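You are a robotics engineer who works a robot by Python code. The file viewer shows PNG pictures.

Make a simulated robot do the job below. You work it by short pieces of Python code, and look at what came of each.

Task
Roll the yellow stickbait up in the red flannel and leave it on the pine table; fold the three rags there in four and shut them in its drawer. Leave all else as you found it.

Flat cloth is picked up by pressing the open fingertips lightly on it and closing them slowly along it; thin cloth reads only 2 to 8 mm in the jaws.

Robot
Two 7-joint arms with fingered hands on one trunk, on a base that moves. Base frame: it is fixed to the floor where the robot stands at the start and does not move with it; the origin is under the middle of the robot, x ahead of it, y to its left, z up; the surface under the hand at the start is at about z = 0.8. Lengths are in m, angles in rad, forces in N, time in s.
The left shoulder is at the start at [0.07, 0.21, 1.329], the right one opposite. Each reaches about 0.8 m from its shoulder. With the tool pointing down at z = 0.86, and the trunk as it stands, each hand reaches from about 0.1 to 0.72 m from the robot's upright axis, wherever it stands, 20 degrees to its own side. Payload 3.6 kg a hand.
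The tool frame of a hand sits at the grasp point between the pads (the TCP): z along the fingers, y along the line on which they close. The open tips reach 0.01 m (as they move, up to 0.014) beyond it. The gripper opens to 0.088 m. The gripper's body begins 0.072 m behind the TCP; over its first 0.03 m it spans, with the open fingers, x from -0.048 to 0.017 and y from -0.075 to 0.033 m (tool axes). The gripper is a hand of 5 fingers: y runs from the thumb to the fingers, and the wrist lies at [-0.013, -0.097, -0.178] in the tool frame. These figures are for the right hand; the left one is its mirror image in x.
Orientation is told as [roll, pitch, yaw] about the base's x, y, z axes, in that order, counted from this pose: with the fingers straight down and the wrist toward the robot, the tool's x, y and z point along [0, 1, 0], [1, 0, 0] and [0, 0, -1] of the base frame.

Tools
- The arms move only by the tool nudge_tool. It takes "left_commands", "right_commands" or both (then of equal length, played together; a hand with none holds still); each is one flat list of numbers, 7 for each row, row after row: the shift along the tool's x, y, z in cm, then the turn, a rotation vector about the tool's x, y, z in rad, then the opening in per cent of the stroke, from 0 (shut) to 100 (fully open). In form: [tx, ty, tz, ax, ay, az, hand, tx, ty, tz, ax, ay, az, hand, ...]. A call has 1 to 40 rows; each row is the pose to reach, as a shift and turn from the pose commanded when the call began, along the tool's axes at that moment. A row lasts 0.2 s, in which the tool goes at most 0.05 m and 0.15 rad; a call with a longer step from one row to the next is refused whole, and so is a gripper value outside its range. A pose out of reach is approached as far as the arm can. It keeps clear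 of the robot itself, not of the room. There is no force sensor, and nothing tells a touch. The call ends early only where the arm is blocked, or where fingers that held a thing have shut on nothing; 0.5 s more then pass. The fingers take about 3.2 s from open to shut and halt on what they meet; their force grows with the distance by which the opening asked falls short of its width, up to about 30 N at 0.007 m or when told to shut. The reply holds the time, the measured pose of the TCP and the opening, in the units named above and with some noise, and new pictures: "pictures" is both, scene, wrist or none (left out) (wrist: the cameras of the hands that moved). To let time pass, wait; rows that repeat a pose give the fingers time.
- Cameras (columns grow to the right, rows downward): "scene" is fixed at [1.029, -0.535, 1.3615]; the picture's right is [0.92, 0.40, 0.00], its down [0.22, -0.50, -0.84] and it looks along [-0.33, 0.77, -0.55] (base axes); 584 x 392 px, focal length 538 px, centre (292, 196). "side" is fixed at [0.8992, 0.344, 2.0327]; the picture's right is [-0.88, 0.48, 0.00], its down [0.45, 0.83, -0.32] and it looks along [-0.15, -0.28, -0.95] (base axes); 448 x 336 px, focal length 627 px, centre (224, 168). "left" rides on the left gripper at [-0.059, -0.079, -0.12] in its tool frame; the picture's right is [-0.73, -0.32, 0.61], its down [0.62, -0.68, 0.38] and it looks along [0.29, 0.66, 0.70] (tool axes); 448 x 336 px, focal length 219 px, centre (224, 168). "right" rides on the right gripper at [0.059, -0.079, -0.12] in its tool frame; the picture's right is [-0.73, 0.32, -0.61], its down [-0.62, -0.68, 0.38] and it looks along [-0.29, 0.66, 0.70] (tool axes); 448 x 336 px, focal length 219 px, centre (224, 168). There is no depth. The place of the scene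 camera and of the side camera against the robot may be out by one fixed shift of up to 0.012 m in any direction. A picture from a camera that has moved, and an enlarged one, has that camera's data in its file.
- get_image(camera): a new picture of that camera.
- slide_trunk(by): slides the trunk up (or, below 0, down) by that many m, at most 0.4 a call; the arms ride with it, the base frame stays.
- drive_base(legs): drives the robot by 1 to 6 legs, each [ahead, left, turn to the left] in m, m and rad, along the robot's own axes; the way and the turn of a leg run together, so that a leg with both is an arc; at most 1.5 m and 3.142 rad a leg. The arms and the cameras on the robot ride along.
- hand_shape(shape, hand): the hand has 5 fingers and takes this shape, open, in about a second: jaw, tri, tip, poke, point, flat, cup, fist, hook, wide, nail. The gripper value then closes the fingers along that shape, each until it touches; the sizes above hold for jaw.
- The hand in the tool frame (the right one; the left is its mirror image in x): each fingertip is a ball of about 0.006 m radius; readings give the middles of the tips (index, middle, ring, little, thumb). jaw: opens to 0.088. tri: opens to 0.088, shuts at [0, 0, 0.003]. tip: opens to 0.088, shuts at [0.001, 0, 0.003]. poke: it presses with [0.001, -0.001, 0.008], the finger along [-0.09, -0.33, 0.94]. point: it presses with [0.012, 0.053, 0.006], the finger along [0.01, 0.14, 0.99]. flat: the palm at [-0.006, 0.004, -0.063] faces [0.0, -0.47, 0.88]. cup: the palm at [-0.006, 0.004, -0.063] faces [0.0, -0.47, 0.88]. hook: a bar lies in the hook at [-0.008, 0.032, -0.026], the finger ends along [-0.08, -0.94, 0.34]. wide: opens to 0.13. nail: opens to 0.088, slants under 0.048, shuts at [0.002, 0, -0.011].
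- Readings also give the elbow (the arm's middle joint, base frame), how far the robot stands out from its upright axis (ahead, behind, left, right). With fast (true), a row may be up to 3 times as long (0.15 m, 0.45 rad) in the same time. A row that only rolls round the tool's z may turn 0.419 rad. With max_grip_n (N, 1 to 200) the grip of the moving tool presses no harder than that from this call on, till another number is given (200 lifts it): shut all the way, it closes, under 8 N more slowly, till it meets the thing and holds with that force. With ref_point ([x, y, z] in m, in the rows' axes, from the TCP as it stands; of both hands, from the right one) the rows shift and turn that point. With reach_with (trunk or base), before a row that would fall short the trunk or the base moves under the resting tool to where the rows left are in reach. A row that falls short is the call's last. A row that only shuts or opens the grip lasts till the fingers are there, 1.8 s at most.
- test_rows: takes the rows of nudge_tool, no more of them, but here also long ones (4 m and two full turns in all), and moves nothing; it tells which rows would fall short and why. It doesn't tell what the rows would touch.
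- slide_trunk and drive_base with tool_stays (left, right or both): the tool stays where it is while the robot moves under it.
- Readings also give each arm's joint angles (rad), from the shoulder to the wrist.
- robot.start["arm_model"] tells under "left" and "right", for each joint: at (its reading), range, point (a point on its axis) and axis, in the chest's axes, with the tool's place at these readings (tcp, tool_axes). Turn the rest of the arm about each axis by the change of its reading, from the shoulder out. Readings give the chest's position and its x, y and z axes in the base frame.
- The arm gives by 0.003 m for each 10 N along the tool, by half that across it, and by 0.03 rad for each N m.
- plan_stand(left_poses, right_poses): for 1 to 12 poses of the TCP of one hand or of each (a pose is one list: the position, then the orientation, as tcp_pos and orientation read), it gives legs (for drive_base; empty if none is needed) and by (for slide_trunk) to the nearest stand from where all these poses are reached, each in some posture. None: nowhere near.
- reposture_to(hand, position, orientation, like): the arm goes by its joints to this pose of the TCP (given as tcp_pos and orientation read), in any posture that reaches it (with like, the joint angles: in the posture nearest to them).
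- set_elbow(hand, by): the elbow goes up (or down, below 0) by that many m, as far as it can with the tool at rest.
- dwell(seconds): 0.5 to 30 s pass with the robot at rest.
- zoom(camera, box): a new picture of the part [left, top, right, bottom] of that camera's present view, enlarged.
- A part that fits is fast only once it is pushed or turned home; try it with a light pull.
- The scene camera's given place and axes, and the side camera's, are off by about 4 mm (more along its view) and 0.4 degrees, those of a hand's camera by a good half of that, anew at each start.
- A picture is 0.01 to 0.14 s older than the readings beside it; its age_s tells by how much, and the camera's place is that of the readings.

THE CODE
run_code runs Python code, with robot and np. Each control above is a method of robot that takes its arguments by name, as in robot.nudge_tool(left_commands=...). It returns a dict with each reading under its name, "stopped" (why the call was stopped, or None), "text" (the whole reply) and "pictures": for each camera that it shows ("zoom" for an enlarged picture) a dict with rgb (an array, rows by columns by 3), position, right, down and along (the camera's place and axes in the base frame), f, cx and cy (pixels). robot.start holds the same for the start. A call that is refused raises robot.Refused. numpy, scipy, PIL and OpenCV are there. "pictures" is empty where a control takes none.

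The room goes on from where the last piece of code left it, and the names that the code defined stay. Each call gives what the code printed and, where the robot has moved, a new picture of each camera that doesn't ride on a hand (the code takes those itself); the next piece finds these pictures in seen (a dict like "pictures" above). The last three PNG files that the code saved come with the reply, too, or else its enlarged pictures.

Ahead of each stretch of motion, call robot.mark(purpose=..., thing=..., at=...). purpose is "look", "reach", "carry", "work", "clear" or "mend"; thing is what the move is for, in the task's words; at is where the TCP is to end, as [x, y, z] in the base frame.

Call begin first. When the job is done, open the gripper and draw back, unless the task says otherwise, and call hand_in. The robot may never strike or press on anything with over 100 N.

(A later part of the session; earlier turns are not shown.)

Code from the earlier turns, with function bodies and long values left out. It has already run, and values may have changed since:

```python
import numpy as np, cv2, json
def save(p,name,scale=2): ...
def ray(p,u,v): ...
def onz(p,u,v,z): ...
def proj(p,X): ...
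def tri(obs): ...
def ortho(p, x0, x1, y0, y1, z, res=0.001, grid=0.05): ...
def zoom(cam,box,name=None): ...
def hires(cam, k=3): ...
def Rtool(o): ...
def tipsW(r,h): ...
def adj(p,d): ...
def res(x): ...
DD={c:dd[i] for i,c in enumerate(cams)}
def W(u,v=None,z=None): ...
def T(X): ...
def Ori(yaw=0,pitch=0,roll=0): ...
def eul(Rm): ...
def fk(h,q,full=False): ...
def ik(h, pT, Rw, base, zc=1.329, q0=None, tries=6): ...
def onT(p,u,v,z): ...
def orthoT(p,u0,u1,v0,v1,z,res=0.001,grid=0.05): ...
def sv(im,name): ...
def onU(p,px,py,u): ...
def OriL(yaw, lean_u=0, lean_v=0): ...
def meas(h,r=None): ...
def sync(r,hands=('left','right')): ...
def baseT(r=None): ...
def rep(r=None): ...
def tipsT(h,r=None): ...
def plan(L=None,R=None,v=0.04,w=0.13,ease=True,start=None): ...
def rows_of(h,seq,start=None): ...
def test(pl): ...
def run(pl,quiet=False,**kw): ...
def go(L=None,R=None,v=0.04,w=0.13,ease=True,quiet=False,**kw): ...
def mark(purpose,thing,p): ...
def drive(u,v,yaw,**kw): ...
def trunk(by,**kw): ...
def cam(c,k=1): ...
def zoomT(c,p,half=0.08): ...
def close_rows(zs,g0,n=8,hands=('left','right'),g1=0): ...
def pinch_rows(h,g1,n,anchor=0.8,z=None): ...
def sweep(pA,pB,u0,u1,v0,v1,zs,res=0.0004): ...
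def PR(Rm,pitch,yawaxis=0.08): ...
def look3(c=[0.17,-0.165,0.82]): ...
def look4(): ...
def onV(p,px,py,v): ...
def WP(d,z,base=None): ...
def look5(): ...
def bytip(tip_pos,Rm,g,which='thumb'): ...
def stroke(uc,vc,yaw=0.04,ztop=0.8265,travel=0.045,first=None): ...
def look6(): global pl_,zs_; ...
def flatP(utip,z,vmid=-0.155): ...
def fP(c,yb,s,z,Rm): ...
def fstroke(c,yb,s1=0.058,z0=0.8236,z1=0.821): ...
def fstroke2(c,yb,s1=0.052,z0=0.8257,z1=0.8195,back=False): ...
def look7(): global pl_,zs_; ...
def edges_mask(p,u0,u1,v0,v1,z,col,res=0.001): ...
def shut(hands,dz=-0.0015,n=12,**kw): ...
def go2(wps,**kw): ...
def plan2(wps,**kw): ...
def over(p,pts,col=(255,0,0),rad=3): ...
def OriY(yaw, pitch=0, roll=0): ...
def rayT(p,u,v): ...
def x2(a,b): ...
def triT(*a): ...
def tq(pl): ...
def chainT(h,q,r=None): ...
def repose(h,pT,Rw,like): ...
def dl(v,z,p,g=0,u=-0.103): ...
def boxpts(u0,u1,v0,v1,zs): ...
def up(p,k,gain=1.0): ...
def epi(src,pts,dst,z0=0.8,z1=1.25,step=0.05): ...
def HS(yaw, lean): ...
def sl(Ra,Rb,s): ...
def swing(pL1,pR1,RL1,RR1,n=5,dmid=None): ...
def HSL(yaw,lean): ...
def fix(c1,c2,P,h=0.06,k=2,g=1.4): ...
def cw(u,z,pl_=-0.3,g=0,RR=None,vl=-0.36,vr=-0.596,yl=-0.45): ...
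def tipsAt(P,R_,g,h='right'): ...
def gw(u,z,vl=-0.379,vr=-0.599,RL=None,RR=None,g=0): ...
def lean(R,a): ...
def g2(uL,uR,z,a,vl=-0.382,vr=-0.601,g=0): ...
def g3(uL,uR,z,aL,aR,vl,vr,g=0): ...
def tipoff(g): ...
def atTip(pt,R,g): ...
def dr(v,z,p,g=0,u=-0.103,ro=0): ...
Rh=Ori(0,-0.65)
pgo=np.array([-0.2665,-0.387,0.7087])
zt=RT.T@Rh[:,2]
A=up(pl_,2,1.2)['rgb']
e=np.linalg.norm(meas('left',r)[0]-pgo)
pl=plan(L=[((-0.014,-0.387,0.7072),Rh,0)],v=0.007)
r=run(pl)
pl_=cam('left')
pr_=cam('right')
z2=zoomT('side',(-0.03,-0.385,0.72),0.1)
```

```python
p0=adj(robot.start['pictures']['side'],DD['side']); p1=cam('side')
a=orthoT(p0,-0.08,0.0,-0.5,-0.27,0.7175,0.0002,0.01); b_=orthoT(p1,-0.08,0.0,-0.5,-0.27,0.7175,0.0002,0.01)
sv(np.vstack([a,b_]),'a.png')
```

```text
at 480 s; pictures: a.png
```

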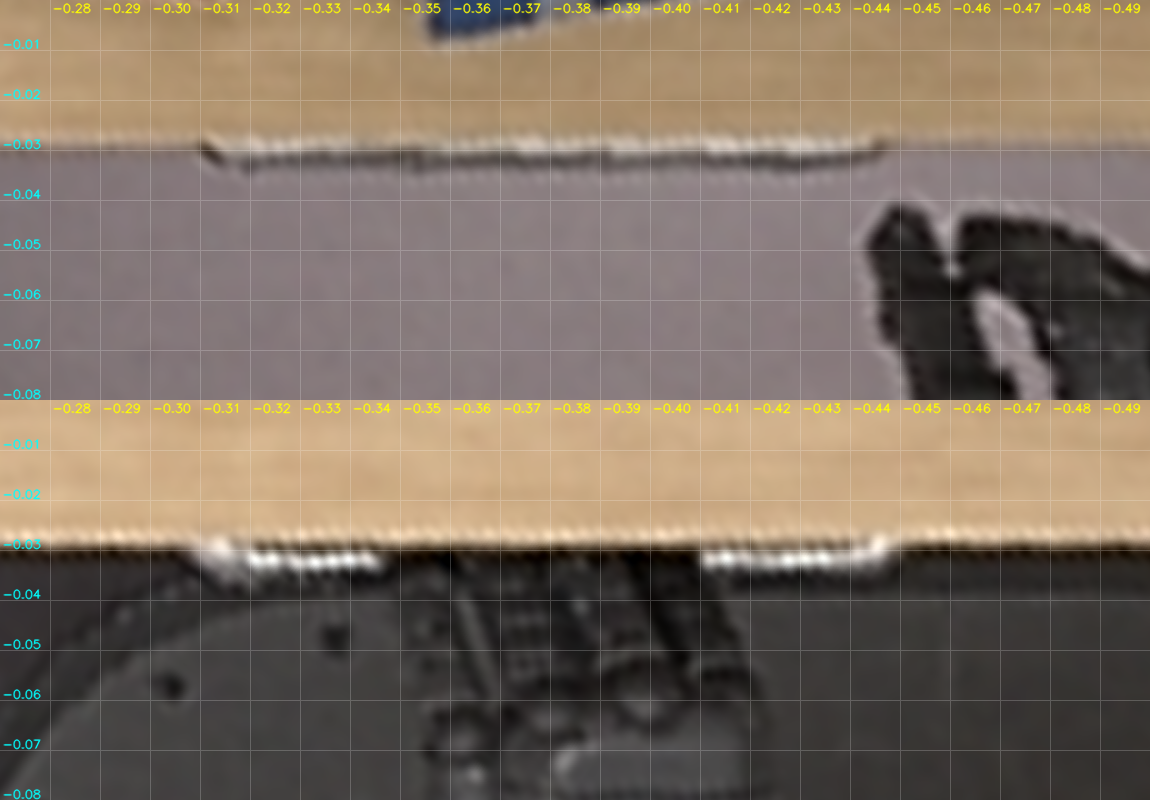

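```python
r=go(L=[((-0.008,-0.387,0.7068),Rh,0)],v=0.004,ease=False)
p1=cam('side'); b_=orthoT(p1,-0.08,0.0,-0.5,-0.27,0.7175,0.0002,0.01)
sv(np.vstack([a,b_]),'a.png')
```

```text
t 481.3 stopped None base [-0.4196 -0.5872  0.009 ] chest z 1.3023
  left [-0.0122 -0.3868  0.7021] rpy [ 0.002 -0.653 -0.002] w 0.0 err mm [-4.2  0.2 -4.7] ang 0.003 q [-0.07  0.41 -0.81  1.1  -1.83 -0.74  2.48]
  right [-0.1338 -0.624   0.8701] rpy [ 0.002 -0.007  1.45 ] w 0.0432 err mm [ 1.2 -4.   0.1] ang 0.007 q [ 0.58  0.81 -1.43  2.13  0.78 -0.78 -0.15]
at 481 s; pictures: scene, side, a.png
```

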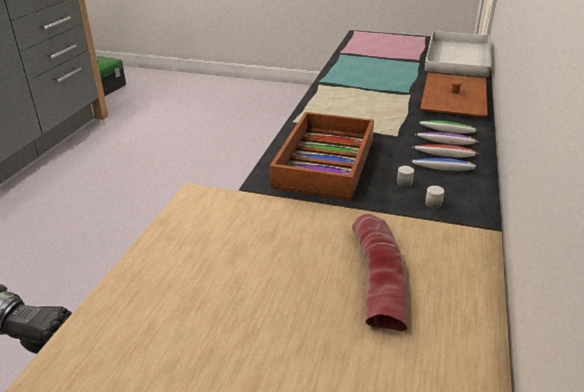

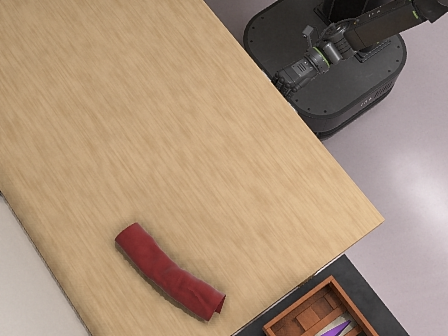

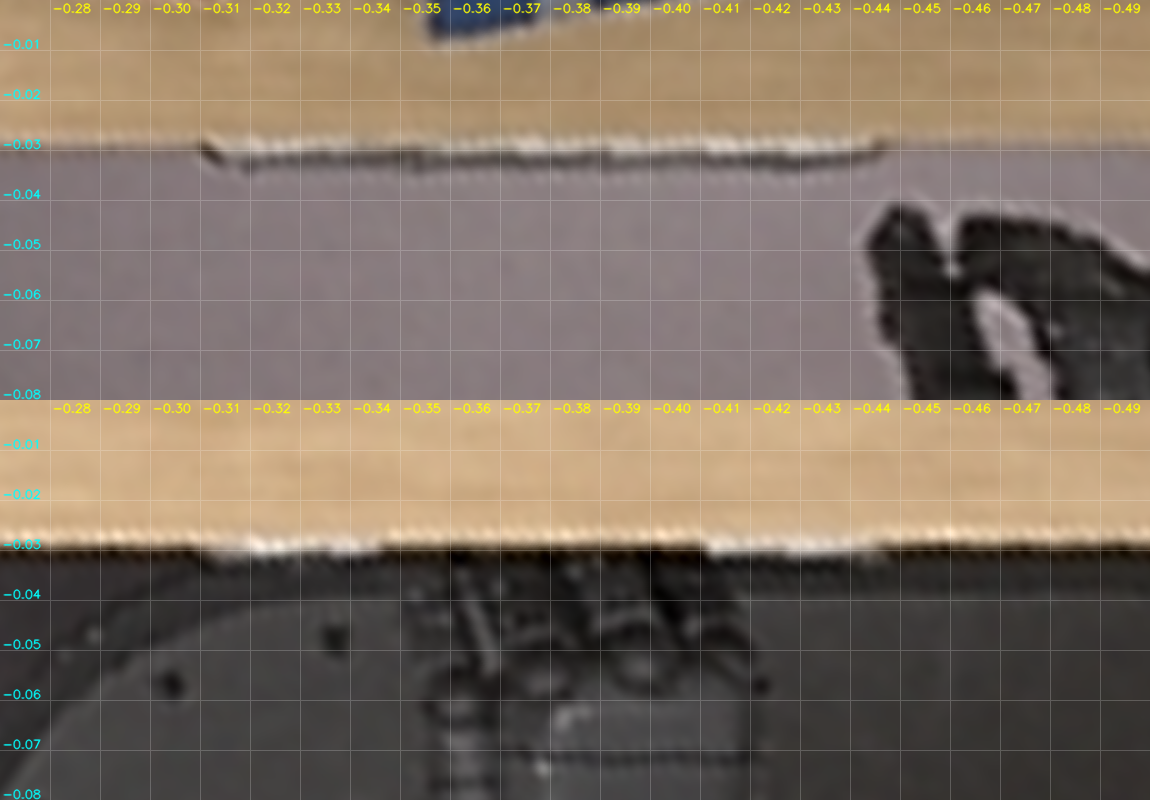

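```python
pr0=np.array([-0.0205,-0.387,0.7085])
pl=plan(L=[((-0.016,-0.387,0.7065),Rh,18),(pr0,Rh,33),(pr0-0.035*zt,Rh,35)],v=0.01); print(tq(pl))
mark('clear','drawer',(-0.16,-0.35,0.86))
r=run(pl)
pl_=cam('left'); sv(up(pl_,2,1.3)['rgb'],'b.png')
p1=cam('side'); b_=orthoT(p1,-0.08,0.0,-0.5,-0.27,0.7175,0.0002,0.01)
sv(np.vstack([a,b_]),'a.png')
```

```text
(10, 'every row is in reach')
t 483.6 stopped None base [-0.4196 -0.5871  0.009 ] chest z 1.3024
  left [-0.0399 -0.3872  0.7357] rpy [ 0.002 -0.649  0.001] w 0.0297 err mm [ 1.8 -0.2 -0.7] ang 0.003 q [-0.22  0.49 -0.74  1.37 -1.73 -0.72  2.31]
  right [-0.1334 -0.6245  0.8698] rpy [ 0.003 -0.007  1.45 ] w 0.0432 err mm [ 1.6 -4.5 -0.2] ang 0.008 q [ 0.58  0.81 -1.43  2.13  0.78 -0.78 -0.15]
at 484 s; pictures: scene, side, b.png, a.png
```

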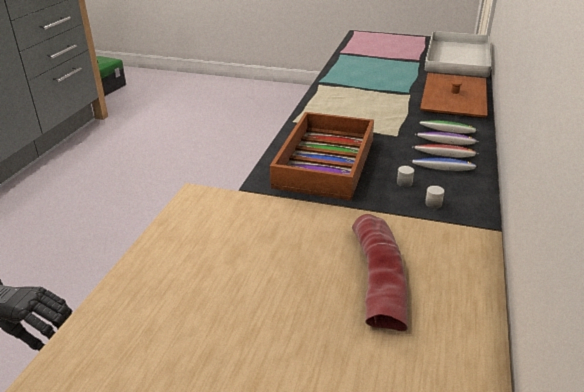

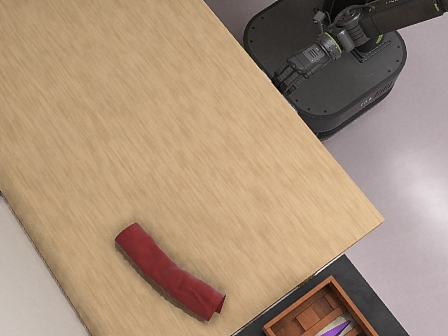

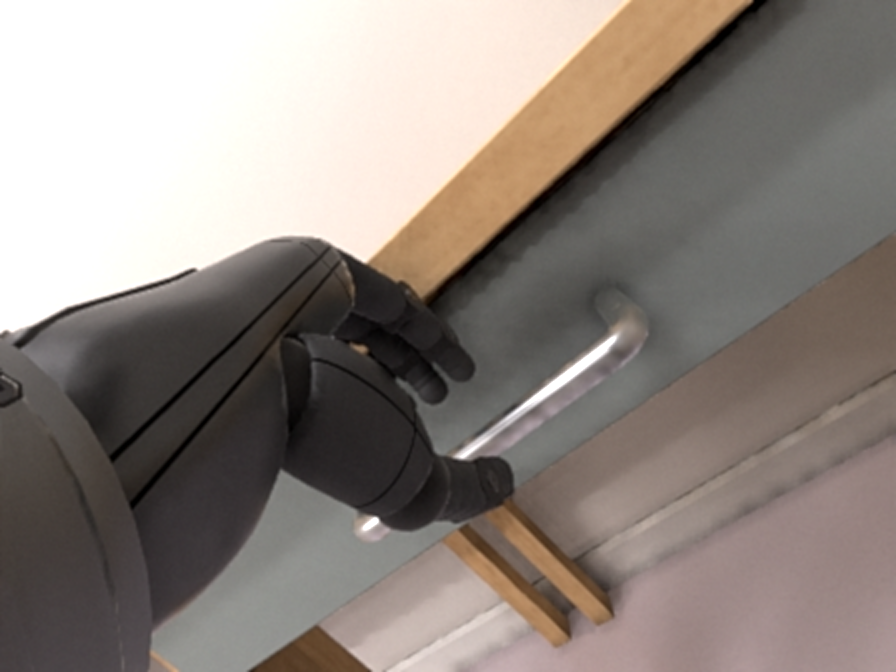

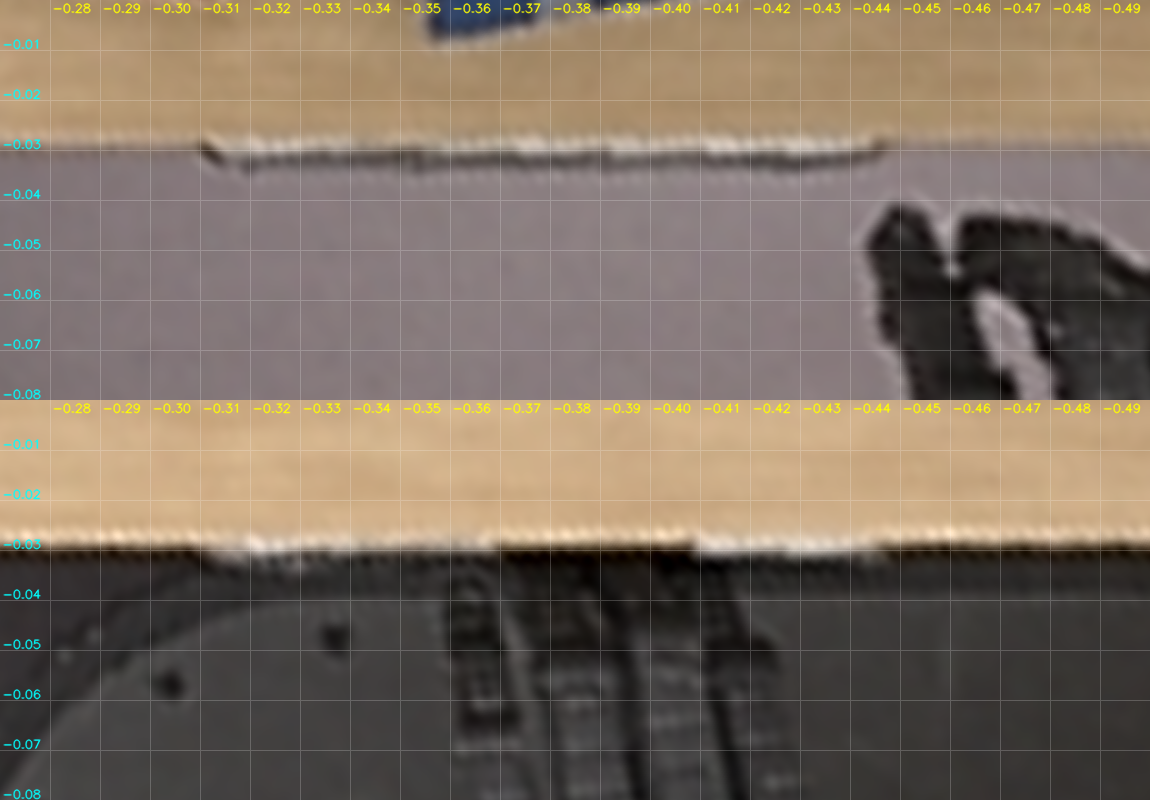

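```python
pl=plan(L=[((-0.085,-0.383,0.775),Rh,50),((-0.17,-0.37,0.86),Ori(0,-0.55),85)],R=[((-0.145,-0.645,0.88),OriY(1.3,-0.03),62),((-0.17,-0.70,0.90),OriY(0.9,-0.1),85)],v=0.03,w=0.1); t_=tq(pl); print(t_)
if 'every row' in t_[1]:
    r=run(pl)
s0=robot.start['pictures']; ps=cam('scene'); pd=cam('side')
sv(np.vstack([np.hstack([s0['scene']['rgb'],cv2.resize(s0['side']['rgb'],(523,392))]),np.hstack([ps['rgb'],cv2.resize(pd['rgb'],(523,392))])]),'a.png')
z1=zoomT('scene',(0.41,-0.17,0.82),0.11); z2=zoomT('side',(0.41,-0.16,0.82),0.14)
sv(np.hstack([cv2.resize(up(z1,1,1.3)['rgb'],(876,588)),cv2.resize(up(z2,1,1.3)['rgb'],(784,588))]),'b.png')
pl_=cam('left'); pr_=cam('right')
sv(np.hstack([up(pl_,2,1.2)['rgb'],up(pr_,2,1.2)['rgb']]),'c.png')
```

```text
(9, 'every row is in reach')
t 486.0 stopped None base [-0.4196 -0.5871  0.009 ] chest z 1.3034
  left [-0.1688 -0.3702  0.8599] rpy [ 0.002 -0.553 -0.   ] w 0.0769 err mm [ 1.2 -0.2 -0.1] ang 0.004 q [-0.8   0.78 -0.55  2.12 -1.47 -0.81  1.92]
  right [-0.1693 -0.7043  0.8995] rpy [ 0.007 -0.108  0.899] w 0.0739 err mm [ 0.7 -4.3 -0.5] ang 0.011 q [ 0.03  1.14 -1.1   2.42  0.08 -0.67  0.58]
at 486 s; pictures: scene, side, a.png, b.png, c.png
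```

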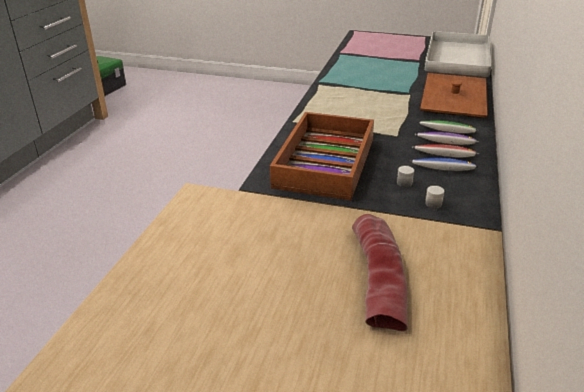

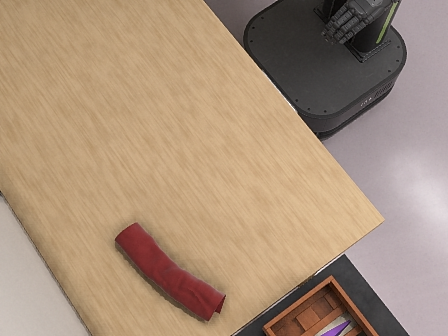

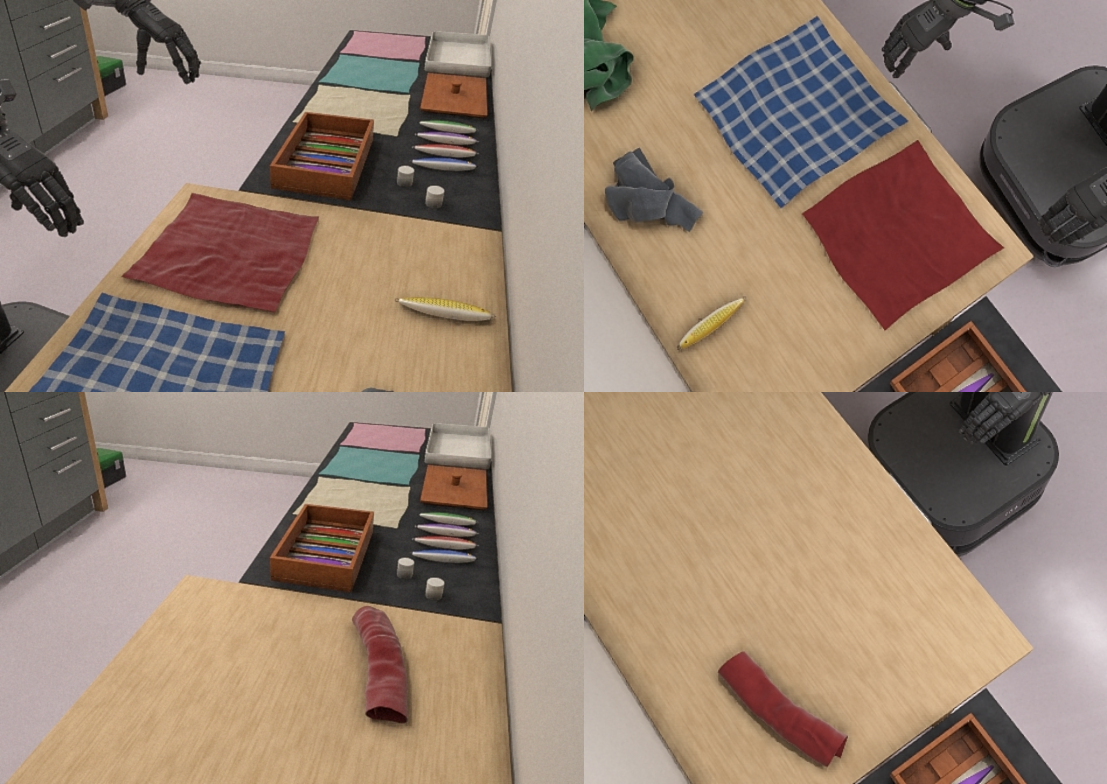

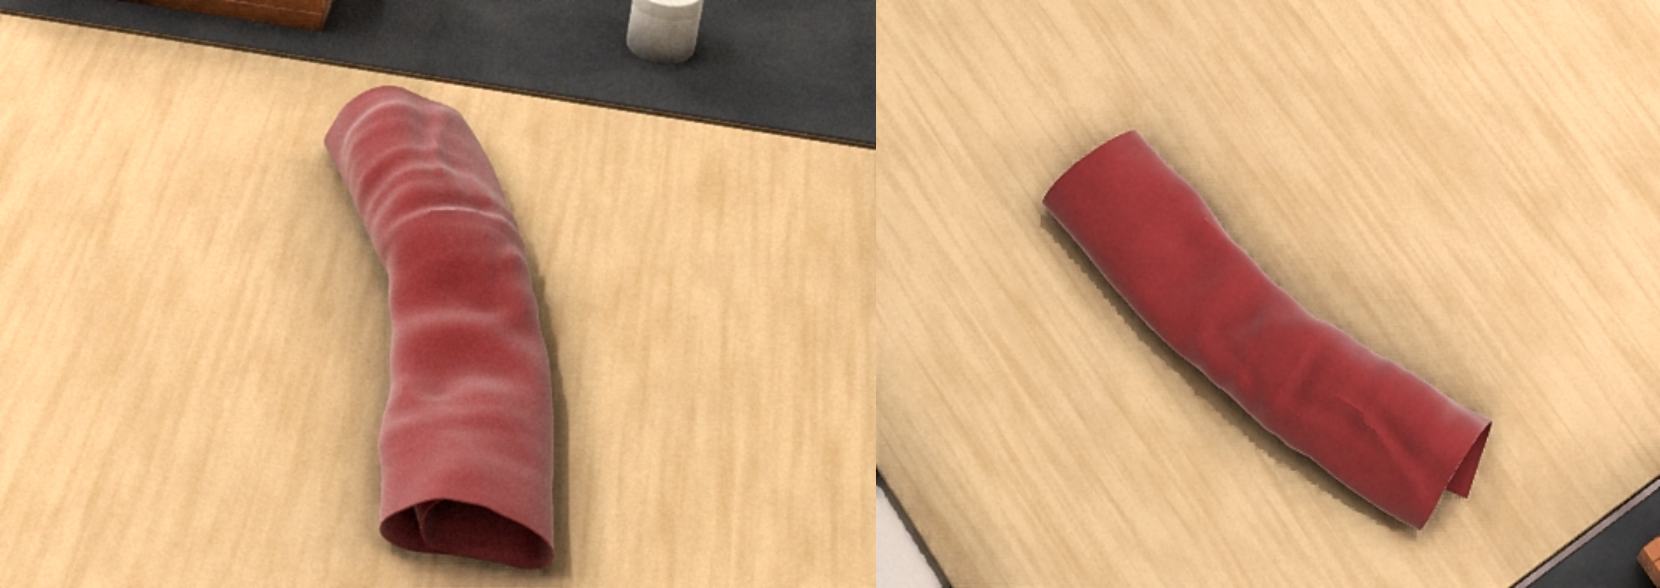

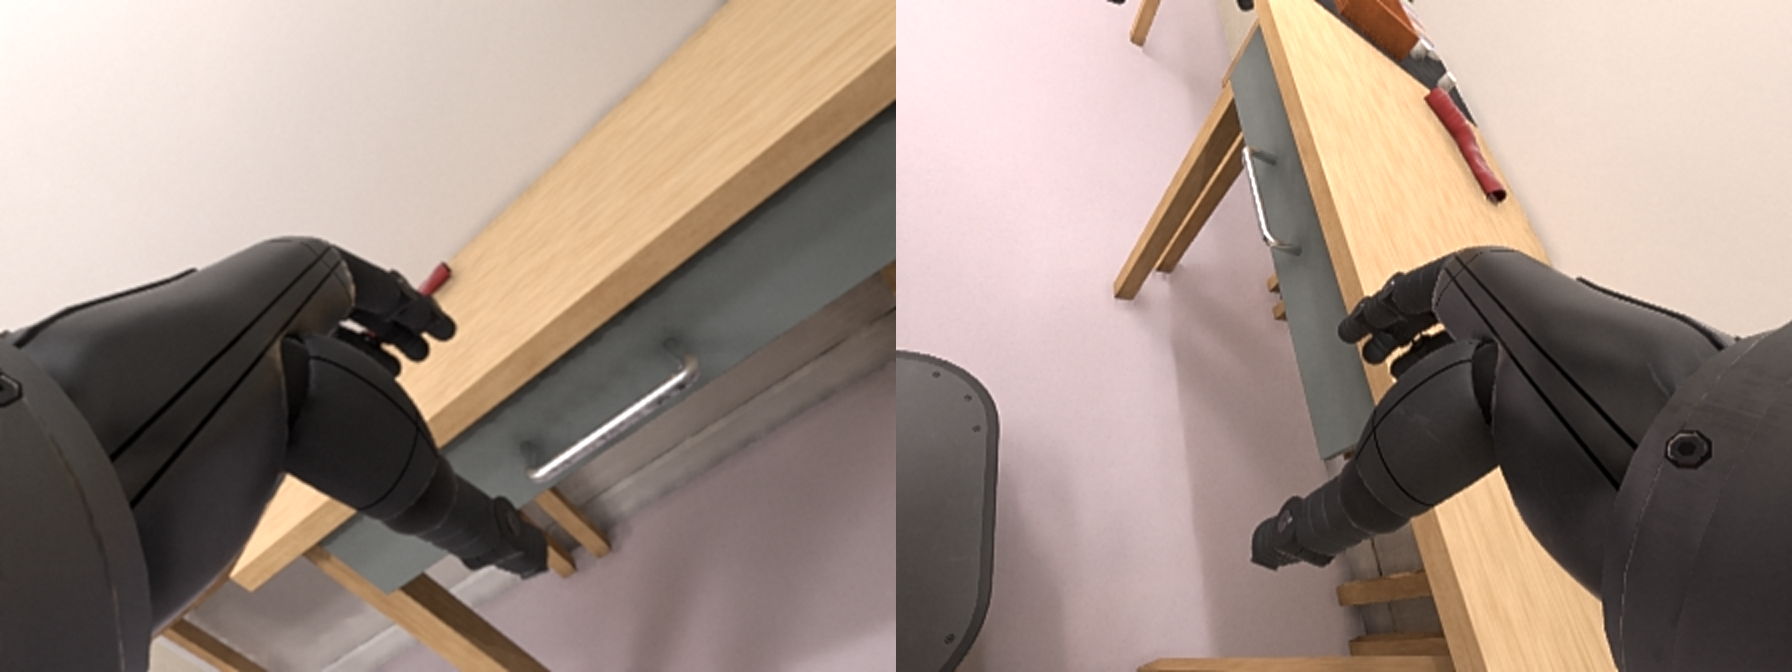

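Request:
hand_in()

```text
Handed in.
```

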